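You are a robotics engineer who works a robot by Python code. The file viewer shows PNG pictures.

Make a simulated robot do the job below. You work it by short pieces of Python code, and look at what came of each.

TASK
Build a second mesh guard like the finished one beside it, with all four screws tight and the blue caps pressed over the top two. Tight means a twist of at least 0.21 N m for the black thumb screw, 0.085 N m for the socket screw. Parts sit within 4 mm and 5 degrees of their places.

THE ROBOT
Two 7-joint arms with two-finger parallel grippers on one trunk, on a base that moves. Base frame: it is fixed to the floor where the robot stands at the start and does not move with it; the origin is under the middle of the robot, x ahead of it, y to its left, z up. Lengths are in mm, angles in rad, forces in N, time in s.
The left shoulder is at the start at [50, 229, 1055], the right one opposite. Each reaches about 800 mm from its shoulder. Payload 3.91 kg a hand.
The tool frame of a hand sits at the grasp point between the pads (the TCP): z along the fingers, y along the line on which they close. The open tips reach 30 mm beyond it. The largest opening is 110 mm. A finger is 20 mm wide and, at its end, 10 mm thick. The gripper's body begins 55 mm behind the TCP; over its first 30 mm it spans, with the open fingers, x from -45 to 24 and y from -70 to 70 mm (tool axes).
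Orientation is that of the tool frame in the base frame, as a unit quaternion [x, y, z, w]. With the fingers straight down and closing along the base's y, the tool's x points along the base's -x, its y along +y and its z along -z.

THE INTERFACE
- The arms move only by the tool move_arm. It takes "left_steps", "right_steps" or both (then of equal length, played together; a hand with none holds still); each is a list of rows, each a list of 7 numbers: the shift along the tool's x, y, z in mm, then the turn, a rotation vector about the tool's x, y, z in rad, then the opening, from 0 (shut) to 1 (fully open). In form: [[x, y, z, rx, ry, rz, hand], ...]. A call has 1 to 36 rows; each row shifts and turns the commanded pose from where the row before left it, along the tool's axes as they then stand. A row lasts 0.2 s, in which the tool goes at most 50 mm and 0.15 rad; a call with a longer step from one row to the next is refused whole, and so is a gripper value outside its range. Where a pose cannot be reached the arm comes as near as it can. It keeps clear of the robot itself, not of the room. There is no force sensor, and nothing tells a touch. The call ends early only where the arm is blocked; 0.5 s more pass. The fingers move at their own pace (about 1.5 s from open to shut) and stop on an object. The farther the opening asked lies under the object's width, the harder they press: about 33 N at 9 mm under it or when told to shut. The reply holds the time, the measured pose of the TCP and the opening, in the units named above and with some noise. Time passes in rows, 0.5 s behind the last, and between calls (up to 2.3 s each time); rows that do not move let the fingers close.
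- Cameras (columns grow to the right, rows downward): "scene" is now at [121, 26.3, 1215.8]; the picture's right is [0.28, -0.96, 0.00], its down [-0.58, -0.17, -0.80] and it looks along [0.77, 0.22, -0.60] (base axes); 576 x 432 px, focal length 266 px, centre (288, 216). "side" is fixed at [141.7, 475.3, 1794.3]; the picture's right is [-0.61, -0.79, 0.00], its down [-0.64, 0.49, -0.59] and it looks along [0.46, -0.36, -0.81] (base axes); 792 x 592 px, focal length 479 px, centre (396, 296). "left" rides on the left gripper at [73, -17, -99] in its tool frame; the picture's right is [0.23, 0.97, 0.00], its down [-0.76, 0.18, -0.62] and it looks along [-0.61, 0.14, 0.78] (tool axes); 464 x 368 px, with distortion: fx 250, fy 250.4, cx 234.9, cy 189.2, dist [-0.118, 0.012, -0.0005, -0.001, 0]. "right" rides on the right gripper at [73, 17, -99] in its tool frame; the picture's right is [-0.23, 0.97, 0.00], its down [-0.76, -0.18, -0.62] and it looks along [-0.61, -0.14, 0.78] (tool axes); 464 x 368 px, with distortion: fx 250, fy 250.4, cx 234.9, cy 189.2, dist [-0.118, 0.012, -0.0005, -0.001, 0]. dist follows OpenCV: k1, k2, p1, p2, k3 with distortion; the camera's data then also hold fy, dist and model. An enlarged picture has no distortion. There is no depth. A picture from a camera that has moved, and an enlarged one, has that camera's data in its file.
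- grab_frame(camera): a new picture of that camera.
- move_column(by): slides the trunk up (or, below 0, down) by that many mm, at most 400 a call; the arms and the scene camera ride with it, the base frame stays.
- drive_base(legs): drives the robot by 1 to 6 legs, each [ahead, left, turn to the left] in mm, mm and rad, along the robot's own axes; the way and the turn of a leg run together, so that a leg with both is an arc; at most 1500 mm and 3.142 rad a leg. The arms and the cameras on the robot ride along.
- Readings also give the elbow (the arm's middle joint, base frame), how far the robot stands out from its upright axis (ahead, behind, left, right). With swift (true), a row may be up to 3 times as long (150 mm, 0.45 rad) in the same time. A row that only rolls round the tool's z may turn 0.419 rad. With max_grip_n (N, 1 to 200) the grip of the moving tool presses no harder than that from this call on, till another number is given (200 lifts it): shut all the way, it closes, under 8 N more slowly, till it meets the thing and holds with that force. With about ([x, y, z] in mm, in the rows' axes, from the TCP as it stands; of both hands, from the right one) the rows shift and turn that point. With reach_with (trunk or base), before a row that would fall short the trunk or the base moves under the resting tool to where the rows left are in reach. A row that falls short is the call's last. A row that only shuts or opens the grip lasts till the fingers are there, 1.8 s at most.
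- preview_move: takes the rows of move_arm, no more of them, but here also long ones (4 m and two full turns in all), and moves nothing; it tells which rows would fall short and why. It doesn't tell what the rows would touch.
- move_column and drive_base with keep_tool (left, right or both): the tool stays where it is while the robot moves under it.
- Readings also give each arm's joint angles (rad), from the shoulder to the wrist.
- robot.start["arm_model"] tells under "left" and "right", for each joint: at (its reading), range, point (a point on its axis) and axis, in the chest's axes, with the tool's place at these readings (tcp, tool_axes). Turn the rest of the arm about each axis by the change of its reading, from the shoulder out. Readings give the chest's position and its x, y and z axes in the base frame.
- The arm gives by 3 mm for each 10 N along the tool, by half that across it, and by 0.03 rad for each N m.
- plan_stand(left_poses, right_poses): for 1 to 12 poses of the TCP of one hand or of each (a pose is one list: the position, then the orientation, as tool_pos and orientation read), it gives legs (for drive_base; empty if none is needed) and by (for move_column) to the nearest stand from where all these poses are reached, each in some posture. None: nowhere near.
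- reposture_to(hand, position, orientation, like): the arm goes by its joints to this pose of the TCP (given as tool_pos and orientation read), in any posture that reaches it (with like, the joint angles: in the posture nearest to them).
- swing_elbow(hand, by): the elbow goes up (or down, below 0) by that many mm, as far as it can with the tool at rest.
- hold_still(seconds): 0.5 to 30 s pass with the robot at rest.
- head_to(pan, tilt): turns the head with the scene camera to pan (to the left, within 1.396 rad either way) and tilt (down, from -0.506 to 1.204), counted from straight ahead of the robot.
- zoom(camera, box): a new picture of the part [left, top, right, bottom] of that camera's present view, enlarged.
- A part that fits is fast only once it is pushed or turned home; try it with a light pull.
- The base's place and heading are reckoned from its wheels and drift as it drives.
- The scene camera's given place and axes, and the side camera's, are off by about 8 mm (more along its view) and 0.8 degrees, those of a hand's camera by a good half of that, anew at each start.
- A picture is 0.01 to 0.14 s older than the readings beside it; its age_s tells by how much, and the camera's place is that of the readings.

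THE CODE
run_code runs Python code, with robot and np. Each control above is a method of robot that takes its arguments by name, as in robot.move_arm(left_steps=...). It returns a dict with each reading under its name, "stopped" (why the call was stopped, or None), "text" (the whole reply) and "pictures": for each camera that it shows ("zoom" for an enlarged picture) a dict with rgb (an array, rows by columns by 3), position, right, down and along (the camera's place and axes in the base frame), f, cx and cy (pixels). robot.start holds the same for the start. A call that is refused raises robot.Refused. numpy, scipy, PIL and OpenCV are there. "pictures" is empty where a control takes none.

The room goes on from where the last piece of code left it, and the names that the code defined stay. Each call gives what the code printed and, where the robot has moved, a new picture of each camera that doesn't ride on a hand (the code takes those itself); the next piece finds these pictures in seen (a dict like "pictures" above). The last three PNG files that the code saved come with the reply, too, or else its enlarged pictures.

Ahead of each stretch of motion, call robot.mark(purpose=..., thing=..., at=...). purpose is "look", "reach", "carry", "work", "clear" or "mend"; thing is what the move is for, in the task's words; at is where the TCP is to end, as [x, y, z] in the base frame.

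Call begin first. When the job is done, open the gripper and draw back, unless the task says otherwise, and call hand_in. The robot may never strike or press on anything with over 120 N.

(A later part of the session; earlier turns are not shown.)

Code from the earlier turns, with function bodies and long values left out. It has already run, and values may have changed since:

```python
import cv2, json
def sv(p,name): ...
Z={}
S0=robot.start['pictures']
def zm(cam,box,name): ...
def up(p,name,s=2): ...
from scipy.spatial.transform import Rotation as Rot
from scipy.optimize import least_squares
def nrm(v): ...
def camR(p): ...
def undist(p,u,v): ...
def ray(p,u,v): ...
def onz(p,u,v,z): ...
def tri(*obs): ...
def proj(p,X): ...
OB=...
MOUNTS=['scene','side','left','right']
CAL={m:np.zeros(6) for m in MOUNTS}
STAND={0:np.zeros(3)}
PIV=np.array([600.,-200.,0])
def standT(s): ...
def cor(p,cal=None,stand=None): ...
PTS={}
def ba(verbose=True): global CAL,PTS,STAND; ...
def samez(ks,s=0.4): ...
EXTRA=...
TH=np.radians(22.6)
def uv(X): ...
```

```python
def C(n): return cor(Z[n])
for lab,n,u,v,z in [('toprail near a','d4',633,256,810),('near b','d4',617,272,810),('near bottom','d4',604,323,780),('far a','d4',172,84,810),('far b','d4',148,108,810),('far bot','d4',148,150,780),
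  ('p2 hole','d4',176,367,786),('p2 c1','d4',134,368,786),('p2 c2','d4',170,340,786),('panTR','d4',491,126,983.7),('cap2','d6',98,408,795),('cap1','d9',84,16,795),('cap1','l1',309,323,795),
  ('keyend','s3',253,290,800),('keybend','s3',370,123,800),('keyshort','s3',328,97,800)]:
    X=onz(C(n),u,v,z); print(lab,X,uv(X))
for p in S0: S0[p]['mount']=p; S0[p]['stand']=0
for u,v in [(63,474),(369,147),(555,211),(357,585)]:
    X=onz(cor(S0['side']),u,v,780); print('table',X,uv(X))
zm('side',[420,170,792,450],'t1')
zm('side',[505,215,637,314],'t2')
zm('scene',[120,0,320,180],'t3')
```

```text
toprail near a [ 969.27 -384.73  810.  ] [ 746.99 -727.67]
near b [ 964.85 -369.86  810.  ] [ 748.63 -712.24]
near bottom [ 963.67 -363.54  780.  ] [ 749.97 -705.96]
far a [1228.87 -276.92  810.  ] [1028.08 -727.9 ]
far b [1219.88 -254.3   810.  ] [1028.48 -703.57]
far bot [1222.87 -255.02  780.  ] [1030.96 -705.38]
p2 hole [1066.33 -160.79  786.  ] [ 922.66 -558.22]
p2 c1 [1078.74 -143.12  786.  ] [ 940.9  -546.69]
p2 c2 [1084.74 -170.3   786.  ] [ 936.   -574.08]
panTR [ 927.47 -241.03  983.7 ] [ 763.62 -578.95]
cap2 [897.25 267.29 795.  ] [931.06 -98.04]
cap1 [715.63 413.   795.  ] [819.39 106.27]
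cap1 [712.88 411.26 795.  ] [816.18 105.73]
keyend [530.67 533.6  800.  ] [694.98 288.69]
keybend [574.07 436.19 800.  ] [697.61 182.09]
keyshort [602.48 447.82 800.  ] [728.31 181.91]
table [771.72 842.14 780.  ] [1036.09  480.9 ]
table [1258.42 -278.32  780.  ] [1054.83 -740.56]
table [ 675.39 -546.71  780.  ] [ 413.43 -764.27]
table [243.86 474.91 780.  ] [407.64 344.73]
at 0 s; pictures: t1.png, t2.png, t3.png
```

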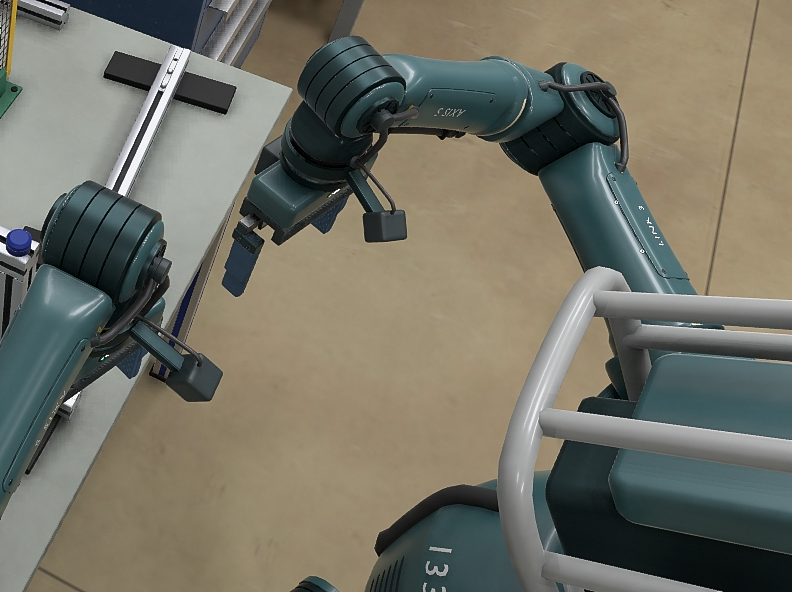

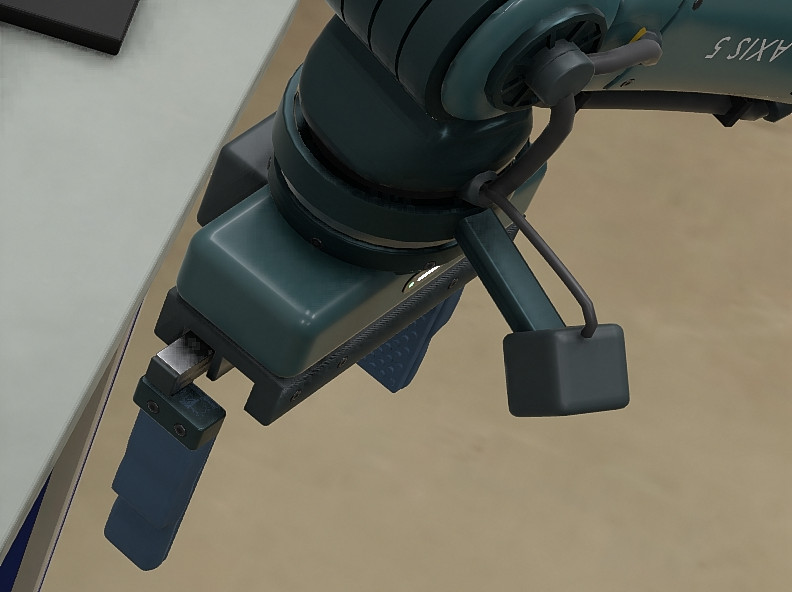

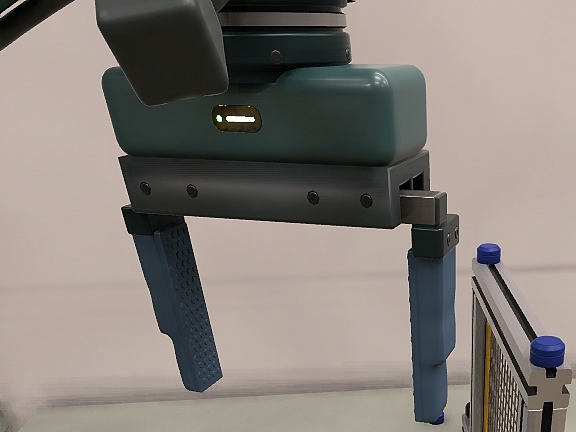

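```python
for n,m in [('t1','side'),('t2','side'),('t3','scene')]: Z[n]['mount']=m; Z[n]['stand']=0
def poseof(r,h): return np.array(r[h+'_tool_pos'],float), Rot.from_quat(r[h+'_orientation']).as_matrix()
def ontool(p,u,v,pose,ax,val):
    o,d=ray(p,u,v); P,R=pose; o=R.T@(o-P); d=R.T@d; return o+d*(val-o[ax])/d[ax]
pl=poseof(robot.start,'left'); pr=poseof(robot.start,'right')
for u,v in [(119,157),(392,168),(394,229),(130,212),(104,75),(392,70)]: print('body',ontool(C('t3'),u,v,pl,0,24))
for u,v in [(135,237),(160,237),(185,388),(198,393),(162,332),(416,258),(440,258),(416,421),(432,422),(444,362)]: print('fing',ontool(C('t3'),u,v,pl,0,10))
for u,v in [(222,378),(185,222)]: print('fing back',ontool(C('t3'),u,v,pl,0,-10))
for u,v in [(104,535),(160,565),(112,490),(168,525),(135,410),(205,452)]: print('r fing',ontool(C('t2'),u,v,pr,1,67))
for u,v in [(156,335),(265,425),(283,385),(168,290),(195,240),(310,320)]: print('r body',ontool(C('t2'),u,v,pr,1,56))
for u,v in [(198,222),(222,150),(275,112)]: print('r box',ontool(C('t2'),u,v,pr,0,-45))
for u,v in [(503,335),(620,325),(630,405),(512,415),(565,415)]: print('r cam',ontool(C('t2'),u,v,pr,2,-112))
# arm model
AM=robot.start['arm_model']
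def fk(h,q,full=False):
    m=AM[h]; R=np.eye(3); t=np.zeros(3); pts=[];axs=[]
    for i in range(7):
        a=np.array(m['axis'][i]);a=a/np.linalg.norm(a);p=np.array(m['point'][i])
        pts.append(R@p+t);axs.append(R@a)
        Ri=cv2.Rodrigues(a*(q[i]-m['at'][i]))[0]
        t=R@(p-Ri@p)+t; R=R@Ri
    P=R@np.array(m['tcp'])+t; RT=R@np.array(m['tool_axes']).T
    return (P,RT,np.array(pts),np.array(axs)) if full else (P,RT)
for h in ['left','right']:
    P,RT,pts,axs=fk(h,np.zeros(7),True); print(h,P,RT,pts,axs,sep='\n')
```

```text
body [ 24.    51.86 -76.02]
body [ 24.   -58.87 -76.52]
body [ 24.   -58.45 -56.91]
body [ 24.    53.87 -56.59]
body [  24.     48.6  -101.81]
body [  24.    -60.55 -104.14]
fing [ 10.    66.89 -43.16]
fing [ 10.    54.04 -43.97]
fing [10.   62.44 27.6 ]
fing [10.   55.52 29.42]
fing [10.   66.77 -0.74]
fing [ 10.   -61.75 -43.49]
fing [ 10.   -71.55 -44.18]
fing [ 10.   -59.13  28.52]
fing [ 10.   -66.84  27.92]
fing [ 10.   -72.8   -1.75]
fing back [-10.    54.48  30.08]
fing back [-10.    54.75 -45.76]
r fing [-5.18 67.   18.54]
r fing [16.67 67.   10.04]
r fing [-8.21 67.   -3.14]
r fing [13.96 67.   -9.11]
r fing [-10.57  67.   -42.8 ]
r fing [ 15.93  67.   -49.84]
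r body [-18.67  56.   -63.21]
r body [ 24.91  56.   -64.07]
r body [ 25.    56.   -83.59]
r body [-20.16  56.   -83.21]
r body [ -17.65   56.   -108.45]
r body [  24.52   56.   -113.19]
r box [-45.     6.83 -56.77]
r box [-45.     8.58 -91.53]
r box [-45.   -14.48 -93.49]
r cam [  60.66   15.68 -112.  ]
r cam [  78.33  -13.62 -112.  ]
r cam [  98.13    7.23 -112.  ]
r cam [  80.59   36.1  -112.  ]
r cam [  89.46   24.4  -112.  ]
left
[  49.99  228.92 -799.94]
[[-1. -0. -0.]
 [-0.  1. -0.]
 [ 0. -0. -1.]]
[[  50.    164.6     0.  ]
 [  50.    229.      0.  ]
 [  49.98  229.02  -93.04]
 [  70.08  229.01 -309.99]
 [  50.09  228.95 -405.97]
 [  50.03  228.91 -609.94]
 [  50.04  228.92 -664.94]]
[[ 0. -1.  0.]
 [ 1.  0.  0.]
 [-0.  0.  1.]
 [ 0. -1.  0.]
 [ 0.  0.  1.]
 [-0. -1.  0.]
 [ 0.  0.  1.]]
right
[  49.88 -228.88 -799.92]
[[-1.  0. -0.]
 [ 0.  1. -0.]
 [ 0. -0. -1.]]
[[  50.   -164.6     0.  ]
 [  50.   -229.      0.  ]
 [  50.04 -228.95  -93.02]
 [  69.99 -228.94 -309.95]
 [  49.9  -228.92 -405.9 ]
 [  49.86 -228.94 -609.92]
 [  49.87 -228.94 -664.92]]
[[ 0. -1.  0.]
 [-1.  0.  0.]
 [-0.  0. -1.]
 [ 0. -1.  0.]
 [-0. -0. -1.]
 [-0. -1.  0.]
 [-0. -0. -1.]]
at 0 s; pictures: none, as the robot has not moved
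```

```python
import time
zm('side',[480,370,780,592],'t4')
zm('scene',[380,280,576,432],'t5')
zm('scene',[0,290,190,432],'t6')
sc=cor(S0['scene']); sd=cor(S0['side'])
for lab,p,u,v,z in [('leg RF',sc,455,398,0),('leg LF?',sc,130,420,0),('trunk',sd,592,440,1050),('trunk',sd,592,440,900),('base',sd,540,462,300),('base',sd,540,462,150),('base',sd,560,445,150)]:
    X=onz(p,u,v,z); print(lab,X,uv(X))
def xy(u,v): return np.array([u*np.cos(TH)-v*np.sin(TH),u*np.sin(TH)+v*np.cos(TH)])
def Rtool(xdir_deg,lean_deg=0):
    """tool down, tool +x (camera side) pointing at azimuth xdir (deg, world); lean>0: wrist leans toward the camera side"""
    a=np.radians(xdir_deg); x=np.array([np.cos(a),np.sin(a),0]); z=np.array([0,0,-1.]); y=np.cross(z,x)
    l=np.radians(lean_deg); return np.array([x*np.cos(l)+z*np.sin(l),y,z*np.cos(l)-x*np.sin(l)]).T
def quat(R): return Rot.from_matrix(R).as_quat().tolist()
for tgt,R in [([*xy(889,-720),815],Rtool(180+22.6,0)),([*xy(931,-98),815],Rtool(180+22.6,0))]:
    print(robot.plan_stand(right_poses=[tgt+quat(R)]))
```

```text
leg RF [ 696.57 -503.07   -0.  ] [ 449.75 -732.12]
leg LF? [282.83 693.65   0.  ] [527.68 531.69]
trunk [ 152.5    66.92 1050.  ] [166.51   3.18]
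trunk [154.89 -14.6  900.  ] [137.39 -73.  ]
base [ 217.5  -157.99  300.  ] [ 140.08 -229.44]
base [ 225.2 -221.2  150. ] [ 122.9  -290.76]
base [ 222.94 -319.82  150.  ] [  82.92 -380.94]
{'stopped': None, 'text': 'legs: [[375.0, -225.0, 0.0], [0.0, 0.0, 0.524]]\nby: 0.0', 'legs': [[375.0, -225.0, 0.0], [0.0, 0.0, 0.524]], 'by': 0.0, 'pictures': {}}
{'stopped': None, 'text': 'legs: [[150.0, 150.0, 0.0], [0.0, 0.0, 1.571]]\nby: 0.0', 'legs': [[150.0, 150.0, 0.0], [0.0, 0.0, 1.571]], 'by': 0.0, 'pictures': {}}
at 0 s; pictures: scene, side, t4.png, t5.png, t6.png
```

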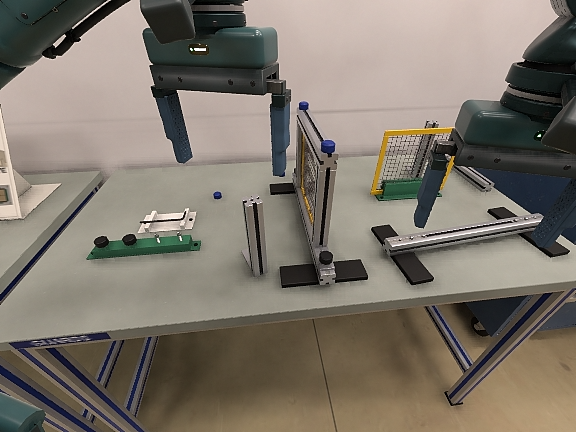

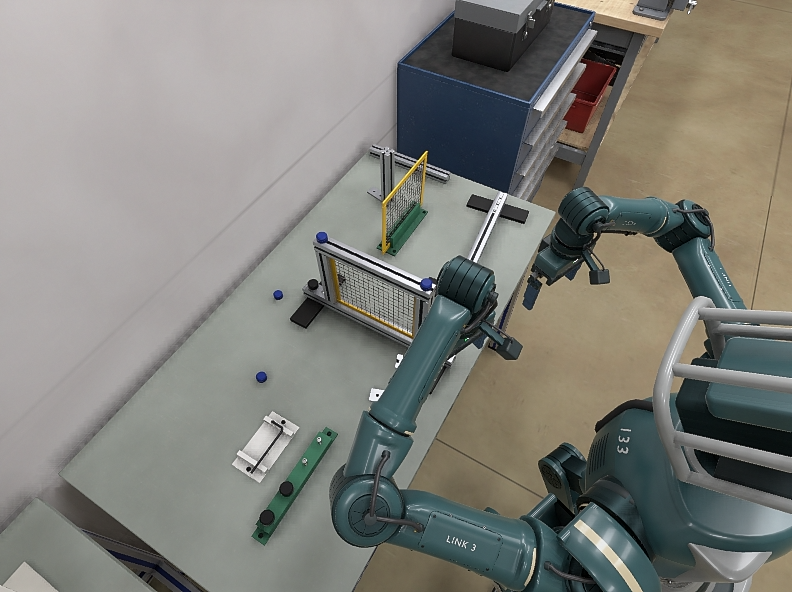

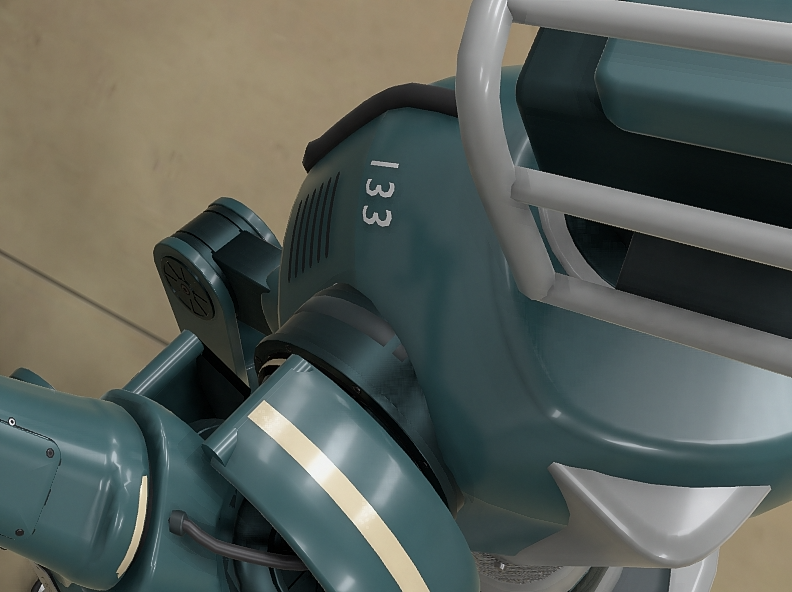

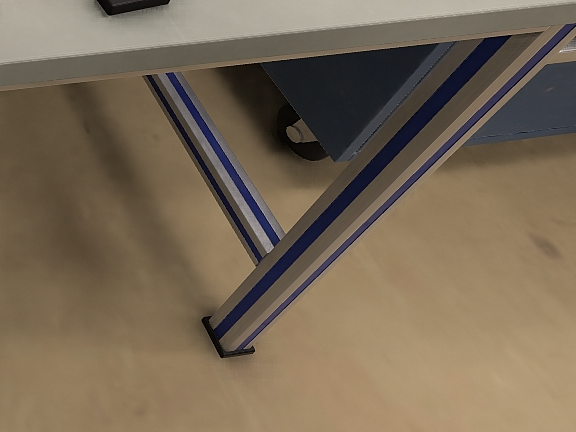

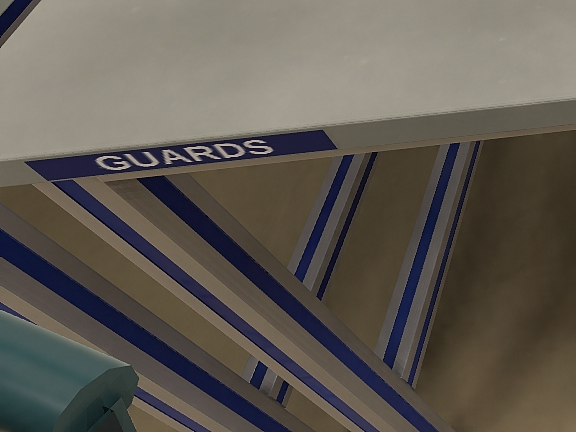

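```python
LIM=np.array(AM['left']['range'])
def Rx(a): c,s=np.cos(a),np.sin(a); return np.array([[1,0,0],[0,c,-s],[0,s,c]])
def Ry(a): c,s=np.cos(a),np.sin(a); return np.array([[c,0,s],[0,1,0],[-s,0,c]])
def Rz(a): c,s=np.cos(a),np.sin(a); return np.array([[c,-s,0],[s,c,0],[0,0,1]])
TD=np.diag([-1.,1,-1]); MIR=np.diag([1.,-1,1])
def ik_all(h,P,R,sw=np.radians(np.arange(-30,151,5))):
    """P,R in chest frame. returns list of (swivel,q,elbow)"""
    if h=='right': P=MIR@P; R=MIR@R@MIR
    S=np.array([50,229,0.]); W=P-190*R[:,2]; d=W-S; L=np.linalg.norm(d)
    a=np.hypot(20,310);b=np.hypot(20,300)
    c=(L*L-a*a-b*b)/(2*a*b)
    if abs(c)>1: return []
    q4=np.arccos(c)+np.arctan2(20,310)+np.arctan2(20,300)
    e0=np.array([20,0,-310.]); w0=e0+Ry(-q4)@np.array([-20,0,-300.])
    n0=nrm(w0); p0=nrm(e0-n0*(e0@n0)); B0=np.array([n0,p0,np.cross(n0,p0)]).T
    n=d/L; dn=nrm(np.array([0,0,-1.])+n*n[2]); o=np.cross(n,dn)
    out=[]
    for s in np.atleast_1d(sw):
        p=dn*np.cos(s)+o*np.sin(s); Rs=np.array([n,p,np.cross(n,p)]).T@B0.T
        for br in (0,1):
            q2=np.arcsin(np.clip(-Rs[1,2],-1,1)); q1=-np.arctan2(Rs[0,2],Rs[2,2]); q3=np.arctan2(Rs[1,0],Rs[1,1])
            if br: q2=np.pi-q2; q1+=np.pi; q3+=np.pi
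            q1=(q1+1.5)%(2*np.pi)-1.5; q3=(q3+np.pi)%(2*np.pi)-np.pi
            Rw=(Rs@Ry(-q4)).T@R@TD
            for sg in (1,-1):
                be=sg*np.arccos(np.clip(Rw[2,2],-1,1))
                q5=np.arctan2(sg*Rw[1,2],sg*Rw[0,2]); q7=np.arctan2(sg*Rw[2,1],-sg*Rw[2,0])
                q=np.array([q1,q2,q3,q4,q5,-be,q7])
                if np.all(q>=LIM[:,0]) and np.all(q<=LIM[:,1]):
                    E=S+Rs@e0; out.append((np.degrees(s),q,MIR@E if h=='right' else E))
    return out
def chestof(u,v,hd,z):
    return np.array([*xy(u,v),z]),Rz(TH+np.radians(hd))
def reach(h,P,R,ch,lab='',pr_=True):
    c,Rc=ch; s=ik_all(h,Rc.T@(np.array(P)-c),Rc.T@R)
    W=np.array(P)-190*R[:,2]; Sh=c+Rc@np.array([50,229 if h=='left' else -229,0])
    t=''
    for sg in (1,-1):
        ss=[x for x in s if x[1][5]*sg>0]
        if ss: 
            m=ss[len(ss)//2]; t+=' | q6%+d sw %d..%d q7 %.1f..%.1f q@%d %s'%(sg,ss[0][0],ss[-1][0],ss[0][1][6],ss[-1][1][6],m[0],np.round(m[1],1))
    if pr_: print(lab,h,'L=%.0f'%np.linalg.norm(W-Sh),t)
    return s
ch0=(np.array(robot.start['chest position']),np.eye(3))
for h,p in(('left',pl),('right',pr)):
    s=ik_all(h,p[0]-ch0[0],p[1],np.radians(np.arange(60,150,1)))
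    q0=np.array(robot.start[h+'_joint angles']); b=min(s,key=lambda x:np.abs(x[1]-q0).max()) if s else None; print(h,b,q0)
T=np.degrees(TH)
def W3(u,v,z): return np.array([*xy(u,v),z])
for B in [(190,-400,0,1055),(190,-400,0,1130),(190,-400,10,1100)]:
    ch=chestof(*B); print('B',B)
    reach('left',W3(560,-627,990),Rtool(T-84,-20),ch,'post1@R')
    reach('right',W3(868,-546,945),Rtool(T-13,-30),ch,'post2 pick')
    reach('right',W3(534,-378,990),Rtool(T+96,-30),ch,'post2@L')
    reach('right',W3(763,-465,985),Rtool(T+90,0),ch,'panel pick')
    reach('right',W3(889,-720,815),Rtool(T,-35),ch,'rail pick camup')
    reach('right',W3(889,-720,815),Rtool(T+180,35),ch,'rail pick camdown')
    reach('left',W3(610,278,840),Rtool(T+235,20),ch,'th1 pick')
    reach('left',W3(610,219,850),Rtool(T+235,0),ch,'sock2 pick')
```

```text
left (np.float64(85.0), array([ 2.01,  0.71, -1.32,  1.78, -1.09,  2.  , -1.92]), array([271.03, 417.34, 110.33])) [ 2.    0.71 -1.31  1.78 -1.09  2.01 -1.92]
right (np.float64(79.0), array([ 1.76,  0.53, -1.19,  1.77, -1.29,  2.  , -1.8 ]), array([ 320.26, -369.7 ,   60.51])) [ 1.75  0.53 -1.17  1.78 -1.29  2.01 -1.8 ]
B (190, -400, 0, 1055)
post1@R left L=514  | q6+1 sw 55..150 q7 0.0..-0.3 q@105 [ 1.9 -0.2 -1.6  1.3 -1.2  1.2  0.1] | q6-1 sw 140..150 q7 3.0..2.8 q@145 [ 2.3 -0.3 -2.   1.3  2.6 -0.9  2.9]
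post2 pick right L=548  | q6+1 sw -25..145 q7 0.1..1.0 q@75 [ 1.5  0.3 -1.3  1.  -2.2  1.5  0.9] | q6-1 sw -20..145 q7 -3.0..-2.2 q@65 [ 1.4  0.3 -1.1  1.   0.8 -1.5 -2.3]
post2@L right L=356  | q6+1 sw 40..150 q7 -0.1..-1.1 q@95 [ 1.8  0.5 -1.5  2.  -1.2  1.1 -0.2] | q6-1 sw 90..140 q7 3.0..2.3 q@115 [ 2.2  0.5 -1.9  2.   2.2 -0.9  2.8]
panel pick right L=561  | q6+1 sw 59..150 q7 -0.8..-1.0 q@105 [ 1.9  0.2 -1.8  0.9 -1.2  1.6 -0.8] | q6-1 sw 59..150 q7 2.3..2.1 q@105 [ 1.9  0.2 -1.8  0.9  1.9 -1.6  2.3]
rail pick camup right L=554  | q6+1 sw -29..140 q7 -0.4..0.4 q@75 [ 1.2  0.6 -1.2  1.  -2.1  1.   0.4] | q6-1 sw -29..140 q7 2.7..-2.7 q@75 [ 1.2  0.6 -1.2  1.   1.  -1.  -2.7]
rail pick camdown right L=554  | q6+1 sw -29..140 q7 2.7..-2.7 q@90 [ 1.4  0.7 -1.5  1.  -1.9  0.9 -2.7] | q6-1 sw -29..140 q7 -0.4..0.4 q@55 [ 1.1  0.5 -0.8  1.   0.8 -1.1  0.3]
th1 pick left L=518  | q6+1 sw -29..150 q7 2.9..-2.5 q@85 [ 0.7  1.4 -0.6  1.2 -1.9  1.3 -2.4] | q6-1 sw -29..150 q7 -0.2..0.6 q@65 [ 0.4  1.2 -0.1  1.2  1.  -1.5  0.7]
sock2 pick left L=538  | q6+1 sw 35..150 q7 -2.6..-2.7 q@100 [ 1.9  1.3 -2.   1.1 -1.4  1.5 -2.4] | q6-1 sw 35..150 q7 0.5..0.5 q@100 [ 1.9  1.3 -2.   1.1  1.7 -1.5  0.7]
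B (190, -400, 0, 1130)
post1@R left L=503  | q6+1 sw 45..145 q7 -0.0..-0.2 q@95 [ 1.7 -0.2 -1.6  1.3 -1.5  1.2  0.1] | q6-1 sw 145..145 q7 2.9..2.9 q@145 [ 2.2 -0.4 -2.1  1.3  2.5 -0.8  2.9]
post2 pick right L=546  | q6+1 sw -25..145 q7 0.2..1.1 q@80 [ 1.4  0.3 -1.4  1.1 -2.2  1.3  1. ] | q6-1 sw -25..145 q7 -3.0..-2.1 q@59 [ 1.3  0.3 -1.   1.1  0.7 -1.5 -2.3]
post2@L right L=343  | q6+1 sw 29..150 q7 -0.3..-1.1 q@90 [ 1.6  0.5 -1.5  2.1 -1.4  1.1 -0.1] | q6-1 sw 29..145 q7 2.9..2.2 q@100 [ 1.8  0.5 -1.7  2.1  1.8 -0.9  3. ]
panel pick right L=550  | q6+1 sw 50..150 q7 -0.8..-1.0 q@100 [ 1.7  0.2 -1.7  1.  -1.4  1.6 -0.7] | q6-1 sw 50..150 q7 2.3..2.1 q@100 [ 1.7  0.2 -1.7  1.   1.8 -1.6  2.4]
rail pick camup right L=570  | q6+1 sw 14..140 q7 -0.1..0.4 q@80 [ 1.2  0.6 -1.3  0.9 -2.1  0.8  0.4] | q6-1 sw -29..140 q7 2.7..-2.7 q@75 [ 1.1  0.6 -1.2  0.9  1.  -0.8 -2.8]
rail pick camdown right L=570  | q6+1 sw 45..140 q7 -3.0..-2.7 q@95 [ 1.3  0.6 -1.6  0.9 -1.9  0.7 -2.7] | q6-1 sw -29..140 q7 -0.4..0.4 q@55 [ 1.   0.5 -0.8  0.9  0.8 -1.   0.2]
th1 pick left L=529  | q6+1 sw -29..150 q7 2.9..-2.4 q@85 [ 0.4  1.3 -0.5  1.2 -2.   1.2 -2.4] | q6-1 sw -29..150 q7 -0.2..0.7 q@65 [ 0.3  1.1 -0.   1.2  0.9 -1.3  0.6]
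sock2 pick left L=545  | q6+1 sw 20..150 q7 -2.8..-2.7 q@85 [ 0.9  1.3 -0.9  1.1 -1.7  1.5 -2.4] | q6-1 sw -29..150 q7 -0.1..0.5 q@59 [ 0.6  1.1 -0.2  1.1  1.  -1.7  0.6]
B (190, -400, 10, 1100)
post1@R left L=536 
post2 pick right L=505  | q6+1 sw -29..140 q7 0.0..1.2 q@75 [ 1.4  0.6 -1.2  1.3 -2.2  1.5  1. ] | q6-1 sw -14..140 q7 -3.0..-1.9 q@65 [ 1.3  0.6 -1.   1.3  0.8 -1.6 -2.2]
post2@L right L=307  | q6+1 sw 35..150 q7 -0.1..-1.0 q@105 [ 2.   0.7 -1.8  2.2 -1.2  0.9 -0.1] | q6-1 sw 110..145 q7 3.0..2.3 q@125 [ 2.4  0.6 -2.2  2.2  2.2 -0.6  2.8]
panel pick right L=513  | q6+1 sw 59..145 q7 -0.6..-0.9 q@105 [ 1.9  0.5 -1.8  1.3 -1.3  1.5 -0.6] | q6-1 sw 59..145 q7 2.5..2.3 q@105 [ 1.9  0.5 -1.8  1.3  1.9 -1.5  2.5]
rail pick camup right L=528  | q6+1 sw 14..135 q7 -0.0..0.7 q@75 [ 1.   0.9 -1.   1.2 -2.2  1.   0.5] | q6-1 sw -29..135 q7 2.6..-2.4 q@65 [ 0.9  0.8 -0.8  1.2  0.8 -1.  -2.7]
rail pick camdown right L=528  | q6+1 sw 35..135 q7 -3.0..-2.4 q@85 [ 1.1  0.9 -1.3  1.2 -2.1  0.9 -2.6] | q6-1 sw -29..135 q7 -0.5..0.7 q@55 [ 0.8  0.8 -0.6  1.2  0.7 -1.1  0.3]
th1 pick left L=546  | q6+1 sw 25..150 q7 -2.8..-2.5 q@85 [ 1.2  1.1 -1.2  1.1 -2.   1.2 -2.4] | q6-1 sw -29..150 q7 -0.1..0.6 q@59 [ 0.8  1.  -0.5  1.1  0.8 -1.4  0.6]
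sock2 pick left L=566  | q6+1 sw 20..130 q7 -2.8..-2.6 q@75 [ 1.2  1.  -1.1  0.9 -1.9  1.6 -2.5] | q6-1 sw -29..130 q7 -0.0..0.6 q@50 [ 1.   0.8 -0.5  0.9  0.9 -1.8  0.6]
at 0 s; pictures: none, as the robot has not moved
```

```python
from scipy.spatial.transform import Slerp
from scipy.ndimage import gaussian_filter1d
CUR=0; LAST=robot.start
CMD={h:poseof(robot.start,h) for h in('left','right')}   # commanded pose, reported frame
GRIP={'left':1.0,'right':1.0}
def toW(pose,s=None):
    Rs,ts=standT(STAND[CUR if s is None else s]); return Rs@pose[0]+ts,Rs@pose[1]
def toB(pose):
    Rs,ts=standT(STAND[CUR]); return Rs.T@(np.array(pose[0],float)-ts),Rs.T@pose[1]
def now(h): return toW(poseof(LAST,h))
def cmd(h): return toW(CMD[h])
def rv(R): return Rot.from_matrix(R).as_rotvec()
def dense(poses,grips,v,w,smooth):
    # poses: list of (P,R); returns dense samples by cost
    Ps=[poses[0][0]];Qs=[Rot.from_matrix(poses[0][1]).as_quat()];Gs=[grips[0]];ds=0.02
    for i in range(1,len(poses)):
        (P0,R0),(P1,R1)=poses[i-1],poses[i]; r=rv(R0.T@R1)
        vi=v[i-1] if np.ndim(v) else v
        c=max(np.linalg.norm(P1-P0)/vi,np.linalg.norm(r)/w,1e-3); n=max(1,int(np.ceil(c/ds)))
        t=np.arange(1,n+1)/n
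        Ps+=list(P0+np.outer(t,P1-P0)); Gs+=list(grips[i-1]+t*(grips[i]-grips[i-1]))
        Qs+=list((Rot.from_matrix(R0)*Rot.from_rotvec(np.outer(t,r))).as_quat())
    Ps=np.array(Ps);Qs=np.array(Qs);Gs=np.array(Gs)
    for i in range(1,len(Qs)):
        if Qs[i]@Qs[i-1]<0: Qs[i]*=-1
    pad=int(np.ceil(2.2*smooth/ds))
    def sm(A):
        A=np.concatenate([np.repeat(A[:1],pad,0),A,np.repeat(A[-1:],pad,0)]); 
        return gaussian_filter1d(A,smooth/ds,axis=0,mode='nearest',truncate=2.2) if smooth>0 else A
    return sm(Ps),sm(Qs),sm(Gs),ds
def path(h,wps,grips=None,v=42,w=0.14,smooth=0.8,start=None,n=None):
    """wps in world frame -> list of (P,R,g) in world frame, one per row"""
    p0=start or cmd(h); poses=[p0]+[(np.array(P,float),R) for P,R in wps]
    if grips is None: grips=[GRIP[h]]*len(wps)
    if np.ndim(grips)==0: grips=[grips]*len(wps)
    Ps,Qs,Gs,ds=dense(poses,[GRIP[h]]+list(grips),v,w,smooth)
    N=n or max(1,int(np.ceil((len(Ps)-1)*ds))); idx=np.round(np.arange(1,N+1)*(len(Ps)-1)/N).astype(int)
    out=[(Ps[i],Rot.from_quat(Qs[i]).as_matrix(),float(np.clip(Gs[i],0,1))) for i in idx]
    out[-1]=(poses[-1][0],poses[-1][1],float(grips[-1])); return out
def rows_of(h,pp,start=None):
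    P,R=start or CMD[h]; rows=[]
    for Pw,Rw,g in pp:
        Pn,Rn=toB((Pw,Rw)); rows.append([*map(float,R.T@(Pn-P)),*map(float,rv(R.T@Rn)),g]); P,R=Pn,Rn
    return rows,(P,R)
LOG=[]
def report(hs=('left','right')):
    for h in hs:
        P,R=now(h);Pc,Rc=cmd(h)
        print(h,'P',P,'err',P-Pc,'rot err mrad',1000*rv(R@Rc.T),'gap',LAST[h+'_finger_gap'],'q',np.array(LAST[h+'_joint angles']),'elb',LAST[h+'_elbow'])
def run(left=None,right=None,quiet=False,**kw):
    global LAST
    pp={h:list(p) for h,p in(('left',left),('right',right)) if p}
    N=max(len(p) for p in pp.values())
    for h in pp: pp[h]+= [pp[h][-1]]*(N-len(pp[h]))
    nc=int(np.ceil(N/36)); per=int(np.ceil(N/nc))
    for i in range(0,N,per):
        args={};ends={}
        for h,p in pp.items(): args[h+'_steps'],ends[h]=rows_of(h,p[i:i+per])
        LAST=robot.move_arm(**args,**kw); LOG.append(LAST['text'])
        for h in pp: CMD[h]=ends[h]; GRIP[h]=args[h+'_steps'][-1][6]
        if LAST['stopped']:
            print('STOPPED',LAST['stopped']); print(LAST['text'])
            for h in pp: CMD[h]=poseof(LAST,h)
            break
    if not quiet: report(tuple(pp))
    return LAST
def prev(h,pp):
    if len(pp)>36: pp=[pp[i] for i in np.round(np.linspace(0,len(pp)-1,36)).astype(int)]
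    r=robot.preview_move(**{h+'_steps':rows_of(h,pp)[0]}); print(r['text']); return r
def snap(cam,name,box=None,save=True,s=2):
    r=robot.zoom(camera=cam,box=[float(b) for b in box]) if box is not None else robot.grab_frame(camera=cam)
    p=r['pictures']['zoom' if box is not None else cam]; p['mount']=cam; p['stand']=CUR; Z[name]=p
    if cam in('left','right'): p['tool']=poseof(LAST,cam)
    if save: up(p,name+'.png',s if cam in('left','right') else 1)
    return p
# post 1 orientation from top face corners
c=C('l2'); pts=np.array([onz(c,u,v,966.1) for u,v in [(207,211),(218,236),(187,249),(169,228),(259,245),(274,264),(264,299),(234,313),(194,305),(174,281)]]); print(pts)
for a,b in [((127,248),(169,227)),((205,210),(244,191))]: print(onz(c,*a,966.1),onz(c,*b,966.1))
A=onz(c,127,248,966.1);B=onz(c,244,191,966.1);print(np.degrees(np.arctan2(*(B-A)[1::-1])))
c=C('s4');A=onz(c,189,379,786);B=onz(c,265,391,786);D=onz(c,174,450,786);print(np.degrees(np.arctan2(*(A-B)[1::-1])),np.degrees(np.arctan2(*(D-A)[1::-1])),np.linalg.norm(D-A))
G1=np.array([475.6,190.4,950.]); R1=Rtool(42,-22)
P0=cmd('left')[0]
pre=G1-R1[:,2]*75+np.array([0,0,10])
wps=[(P0+(pre-P0)*0.3+[0,0,20],Rtool(254,0)),(P0+(pre-P0)*0.6+[0,0,30],Rtool(328,-8)),(pre,R1)]
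pp=path('left',wps,[0.85,0.7,0.55]); print(len(pp),pre); prev('left',pp)
```

```text
[[462.23 183.82 966.1 ]
 [467.35 187.11 966.1 ]
 [471.67 181.91 966.1 ]
 [467.67 177.54 966.1 ]
 [467.6  195.3  966.1 ]
 [471.3  199.21 966.1 ]
 [480.01 199.32 966.1 ]
 [484.77 194.28 966.1 ]
 [484.62 186.05 966.1 ]
 [479.74 180.98 966.1 ]]
[474.08 170.52 966.1 ] [467.45 177.49 966.1 ]
[462.09 183.4  966.1 ] [456.27 189.66 966.1 ]
132.92422746765627
43.03960089811137 133.12920947102307 29.210062101086113
32 [ 454.72  171.6  1029.54]
every row is in reach
at 0 s; pictures: scene, side
```

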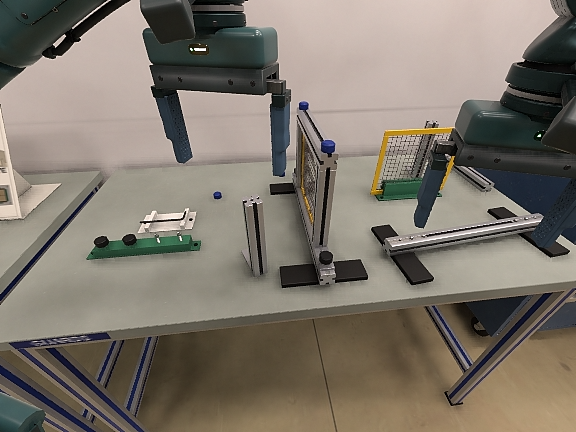

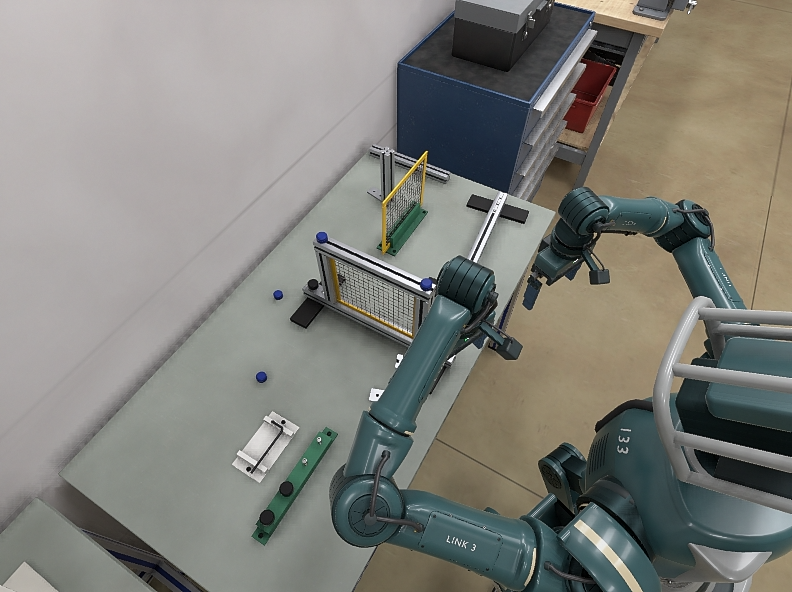

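```python
def boxpts(lo,hi,st=8):
    g=[np.linspace(a,b,max(2,int(np.ceil((b-a)/st))+1)) for a,b in zip(lo,hi)]
    P=np.stack(np.meshgrid(*g,indexing='ij'),-1).reshape(-1,3)
    m=(np.isclose(P,lo)|np.isclose(P,hi)).any(1); return P[m]
def cylpts(r,z0,z1): 
    a=np.linspace(0,2*np.pi,28,endpoint=False); return np.array([[r*np.cos(t),r*np.sin(t),z] for z in np.arange(z0,z1+1,9) for t in a])
_body={h:{'rail':boxpts([-24,-57,-106],[24,57,-55]),'box':boxpts([-45,-17,-96],[-22,17,-55]),'flange':cylpts(40,-160,-105),'wrist':cylpts(52,-232,-152),
      'cam':np.concatenate([boxpts([60,-22+s*14,-132],[103,22+s*14,-90]),boxpts([35,-8+s*5,-140],[70,8+s*10,-115])])} for h,s in(('left',-1),('right',1))}
def gpts(h,g):
    y=g*55; d=dict(_body[h])
    f=np.concatenate([boxpts([-10,y,0],[10,y+10,30],5),boxpts([-10,y,-44],[10,y+14,0],6),boxpts([-13,y,-55],[13,y+15,-44],6)])
    d['fing']=np.concatenate([f,f*[1,-1,1]]); return d
OBS={}
def addbox(name,c,yaw_deg,half): OBS[name]=(np.array(c,float),Rz(np.radians(yaw_deg)),np.array(half,float))
def dbox(P,b):
    c,R,hf=b; q=np.abs((P-c)@R)-hf; return np.linalg.norm(np.maximum(q,0),axis=1)+np.minimum(q.max(1),0)
addbox('table',W3(730,-140,760),T,[325,620,20])
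addbox('guard',W3(662.4,-140.4,923),T,[140,15,130]); addbox('guardbase',W3(662.4,-140.4,818),T,[205,15,34])
addbox('post1',[475.6,190.4,873],43,[15,15,93]); addbox('post2',W3(868,-546,873),T-13,[15,15,93])
addbox('panel',W3(763.5,-464.6,882),T,[4,115,102]); addbox('phold',W3(763.5,-464.6,800),T,[25,100,20])
addbox('toprail',W3(889,-720,795),T,[142,15,15]); addbox('baserail',W3(546,-502,802),T+96,[205,15,22])
addbox('footL',W3(527,-327,786),T+6,[92,25,6.5]); addbox('footR',W3(564,-677,786),T+6,[92,25,6.5])
addbox('sholder',W3(609.5,253,792),T,[16,105,12])
def clear(h,pp,skip=(),lim=30,extra=None):
    best={}
    for i,(P,R,g) in enumerate(pp):
        d=gpts(h,g)
        if extra is not None: d['held']=extra
        for k,pts in d.items():
            Wp=P+pts@R.T
            for n,b in OBS.items():
                if n in skip or (k,n) in skip: continue
                m=dbox(Wp,b).min()
                if m<lim and m<best.get((k,n),(1e9,))[0]: best[(k,n)]=(round(float(m),1),i)
    print('clear',best); return best
R1=Rtool(43,-22); pre=G1-R1[:,2]*70+np.array([0,0,5])
wps=[(P0+(pre-P0)*0.3+[0,0,20],Rtool(254,0)),(P0+(pre-P0)*0.6+[0,0,30],Rtool(328,-8)),(pre,R1)]
pp=path('left',wps,[0.85,0.7,0.55]); b=clear('left',pp,lim=50)
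if all(v[0]>12 for v in b.values()):
    robot.mark(purpose='reach',thing='near post of the guard',at=pre.tolist())
    run(left=pp); snap('left','L1')
    print(LAST['text'])
```

```text
clear {('fing', 'post1'): (28.6, 31)}
left P [ 455.1  171.2 1020.8] err [-1.32 -1.32  0.9 ] rot err mrad [ 2.97 -2.06  0.83] gap 59.8 q [ 2.48  0.48 -2.23  1.86 -1.23  1.37  1.84] elb [232.1, 359.2, 1268.3]
time_s: 7.0
left_tool_pos: [455.1, 171.2, 1020.8]
left_orientation: [0.913, 0.36, 0.179, -0.071]
left_finger_gap: 59.8
left_joint angles: [2.475, 0.485, -2.225, 1.862, -1.227, 1.374, 1.843]
left_elbow: [232.1, 359.2, 1268.3]
right_tool_pos: [401.4, -111.8, 1054.7]
right_orientation: [0.001, 1.0, -0.001, 0.0]
right_finger_gap: 110.1
right_joint angles: [1.756, 0.532, -1.171, 1.775, -1.292, 2.011, -1.803]
right_elbow: [322.0, -370.6, 1114.4]
left joints allow a turn about the tool's z of: [4.887, -1.222]
trunk travel left (down, up): [-275.0, 228.0]
robot x, y, heading: [-0.9, -3.1, -0.001]
stands out: [499.0, 295.0, 429.0, 438.0]
chest position: [-0.7, -0.3, 1054.1]
chest axes: [[1.0, 0.0, 0.0], [0.0, 1.0, 0.0], [0.0, 0.0, 1.0]]
head pan, tilt: [0.279, 0.646]
at 7 s; pictures: scene, side, L1.png
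```

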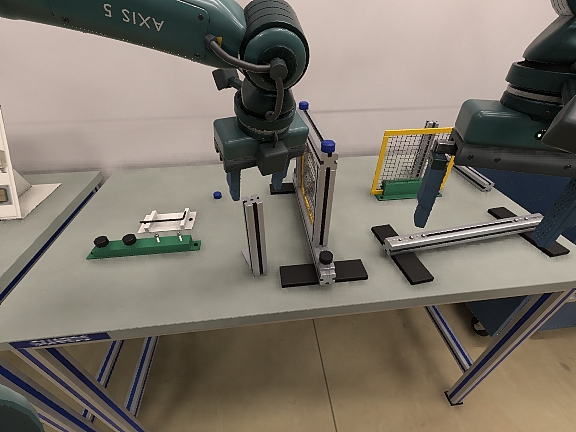

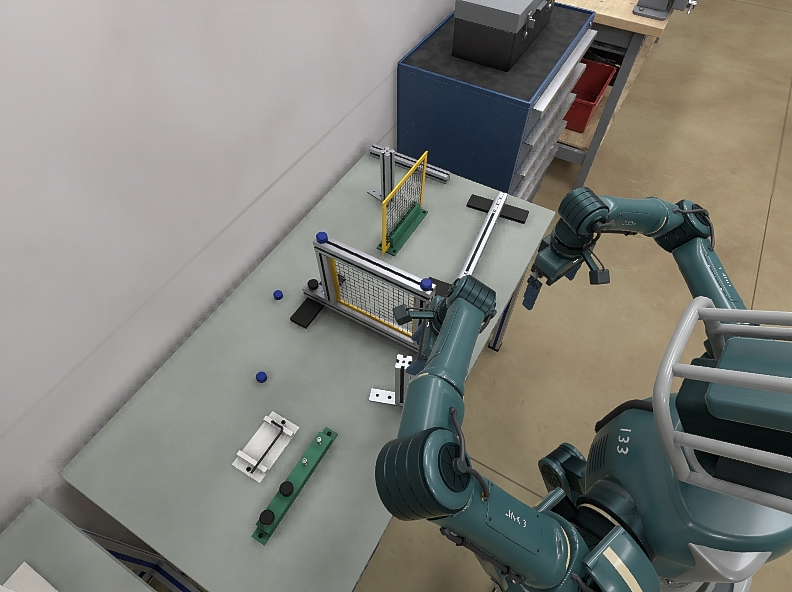

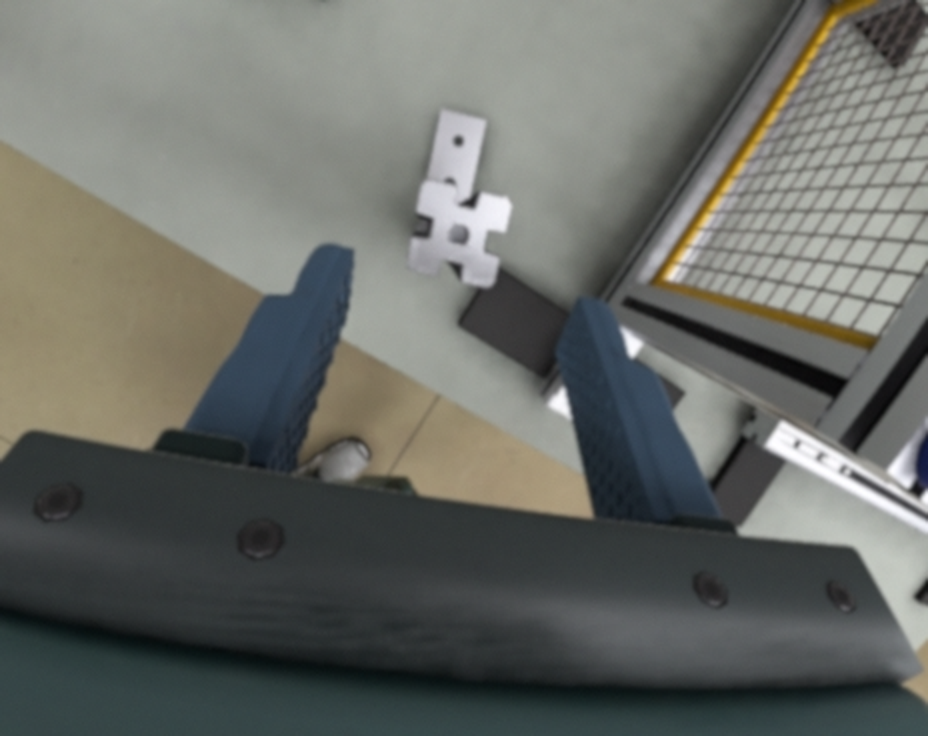

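```python
snap('left','L1a',[170,45,295,150]); snap('side','S1a',[345,330,477,429]); snap('left','L1b',[345,180,464,290])
print(onz(C('L1'),172,229,60), onz(C('L1'),195,243,200))
```

```text
[   4.33 -105.81   60.  ] [  99.71 -173.15  200.  ]
at 7 s; pictures: L1a.png, S1a.png, L1b.png
```

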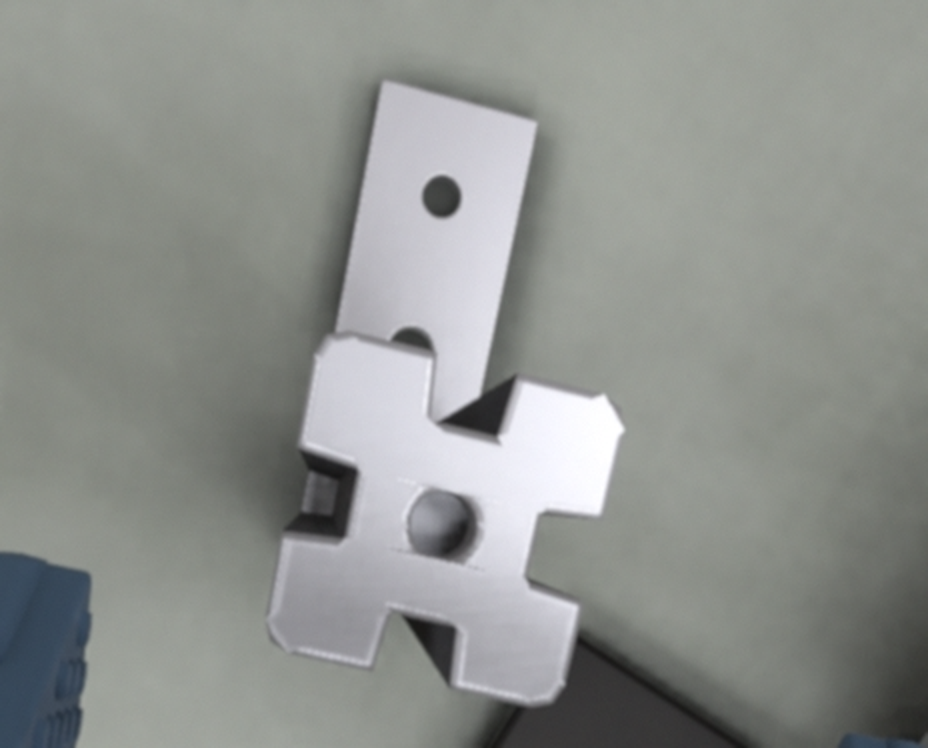

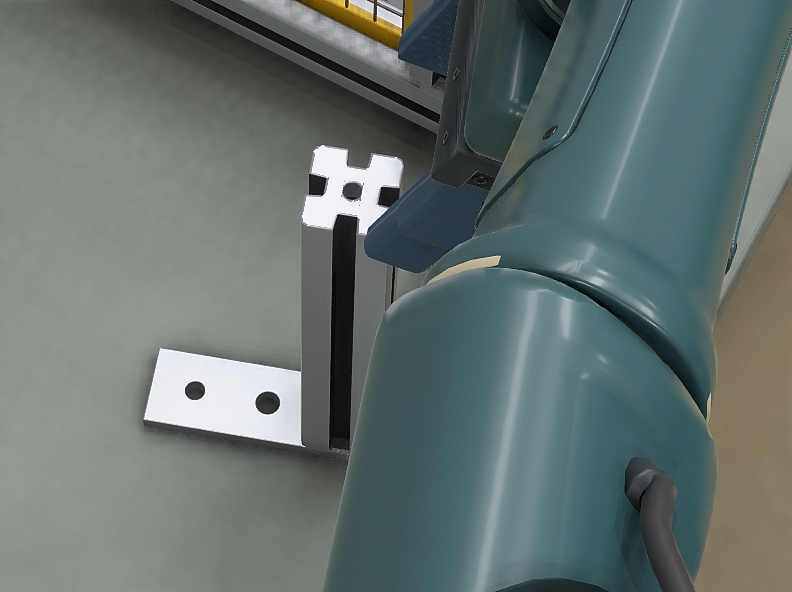

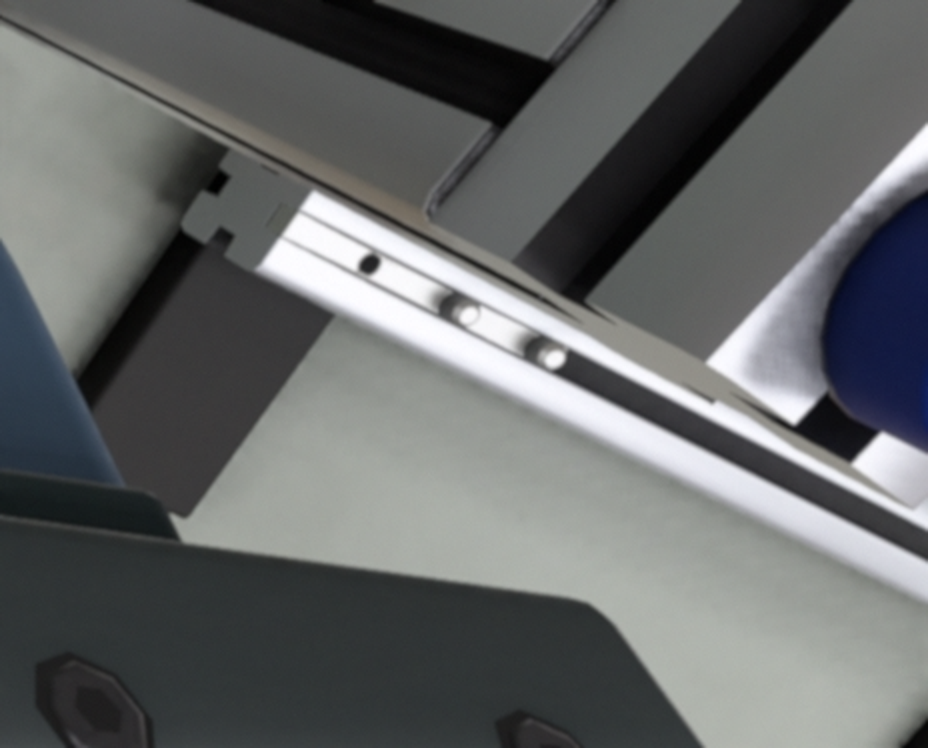

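```python
def ob(k,n,u,v):
    s=2 if Z[n]['mount'] in('left','right') else 1
    OB[k]=[o for o in OB.get(k,[]) if o[0]!=n]+[(n,u/s,v/s)]
ob('post1top','L1a',443,524); ob('post1top','S1a',352,191)
ob('post1hole','L1a',441.5,196.5); ob('post1hole','S1a',195,390.5)
OB['post1cor']=[('l2',384,88)]; ob('post1cor','L1a',384,80); ob('post1cor','S1a',144,420)
ob('post1cor2','L1a',538,122); ob('post1cor2','S1a',160,349)
ob('holeL','L1b',369.5,264); ob('pinL2','L1b',468,314); ob('pinL1','L1b',554,357)
OB.pop('footH');OB.pop('footG')
EXTRA+=[samez(['post1hole','post1cor','post1cor2'],0.3)]
ba()
for k in ['post1top','post1hole','post1cor','post1cor2','holeL','pinL2','pinL1','pinR1','pinR2','holeR','capNear','capFar','cap1']: print(k,PTS[k])
h2=onz(C('S1a'),268,403,PTS['post1hole'][2]); print(h2,np.linalg.norm(h2-PTS['post1hole']))
d=PTS['post1hole']-PTS['post1top']; print(np.linalg.norm(d[:2]),np.degrees(np.arctan2(d[1],d[0])),d)
P,R=now('left'); print('top in tool',R.T@(PTS['post1top']-P))
c=C('L1a'); 
pts=np.array([onz(c,u/2,v/2,PTS['post1top'][2]) for u,v in [(299,446),(284,533),(436,350),(517,375),(604,515),(578,605),(374,667),(452,686),(358,462),(346,542),(541,514),(528,578)]]); 
print((pts-PTS['post1top'])@Rz(np.radians(43)))
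# fingertips in the tool frame
for u,v in [(90,574),(20,552)]: print(ontool(c,u/2,v/2,(P,R),0,10))
c=C('L1')
for u,v in [(354,250),(322,246),(578,299),(604,302),(293,470),(597,516)]: print(ontool(c,u/2,v/2,(P,R),0,10))
```

```text
scene [ 0.92 -6.65 -1.21] [-0.12  0.1   0.22]
side [ 2.   -1.98 -4.76] [-0.14  0.19 -0.09]
left [1.55 0.22 6.02] [-0.28  0.18  0.25]
right [0.94 0.34 2.35] [-0.07  0.06 -0.09]
rms 0.46429752072148656
('l3', 'th2', array([1.86, 0.66]), np.float64(1.5040273646441702))
('d8', 'th2', array([2.21, 2.07]), np.float64(1.400697818163286))
('s3', 'th1', array([-0.4 , -2.55]), np.float64(1.1004599292733723))
('d9', 'post1top', array([ 0.39, -1.79]), np.float64(0.999903382280934))
('l3', 'wC', array([-1.07, -0.75]), np.float64(0.9918880514559467))
('d10', 'post2top', array([0.26, 1.48]), np.float64(0.8713949131206243))
post1top [477.08 191.87 966.84]
post1hole [519.75 230.77 786.96]
post1cor [522.26 252.91 786.95]
post1cor2 [542.13 231.09 786.95]
holeL [611.69 -91.71 823.64]
pinL2 [ 625.26 -116.67  828.12]
pinL1 [ 639.61 -143.12  828.12]
pinR1 [ 759.66 -363.11  828.13]
pinR2 [ 774.31 -390.11  828.13]
holeR [ 787.37 -414.96  823.66]
capNear [ 552.58   78.54 1052.96]
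capFar [ 783.05  173.67 1052.86]
cap1 [710.1  410.12 801.22]
[499.13 211.73 786.96] 28.066322626119383
57.739386618846396 42.34720717599416 [  42.67   38.89 -179.87]
top in tool [ 7.55 -0.06 61.36]
[[  4.12  14.79   0.  ]
 [ -4.    14.8    0.  ]
 [ 15.23   3.75   0.  ]
 [ 14.71  -4.21   0.  ]
 [  4.02 -15.29   0.  ]
 [ -4.83 -14.7    0.  ]
 [-14.76   3.93   0.  ]
 [-15.05  -4.04   0.  ]
 [  3.86   9.06   0.  ]
 [ -3.61   8.82   0.  ]
 [  2.84  -9.21   0.  ]
 [ -3.31  -9.26   0.  ]]
[ 10.   -28.78  30.53]
[ 10.   -34.5   31.82]
[ 10.   -28.85  30.18]
[ 10.   -37.15  28.96]
[10.   34.17 28.3 ]
[10.   42.5  29.93]
[ 10.   -24.85 -45.12]
[ 10.    23.84 -45.79]
at 7 s; pictures: none, as the robot has not moved
```

```python
G1=PTS['post1top']+[0,0,-17]; R1=Rtool(42.7,-22)
err=now('left')[0]-cmd('left')[0]
robot.mark(purpose='reach',thing='near post of the guard',at=G1.tolist())
pp=path('left',[(G1-err*0.7,R1)],0.45,v=25)
run(left=pp)
snap('left','L2'); 
P,R=now('left'); print('top in tool',R.T@(PTS['post1top']-P))
```

```text
left P [478.4 191.5 950.5] err [ 0.4  -1.3   1.29] rot err mrad [ 4.46 -0.66 -4.5 ] gap 48.9 q [ 2.28  0.56 -2.22  1.88 -1.44  1.32  1.89] elb [265.1, 380.3, 1219.4]
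top in tool [  5.5   -1.21 -15.4 ]
at 9 s; pictures: scene, side, L2.png
```

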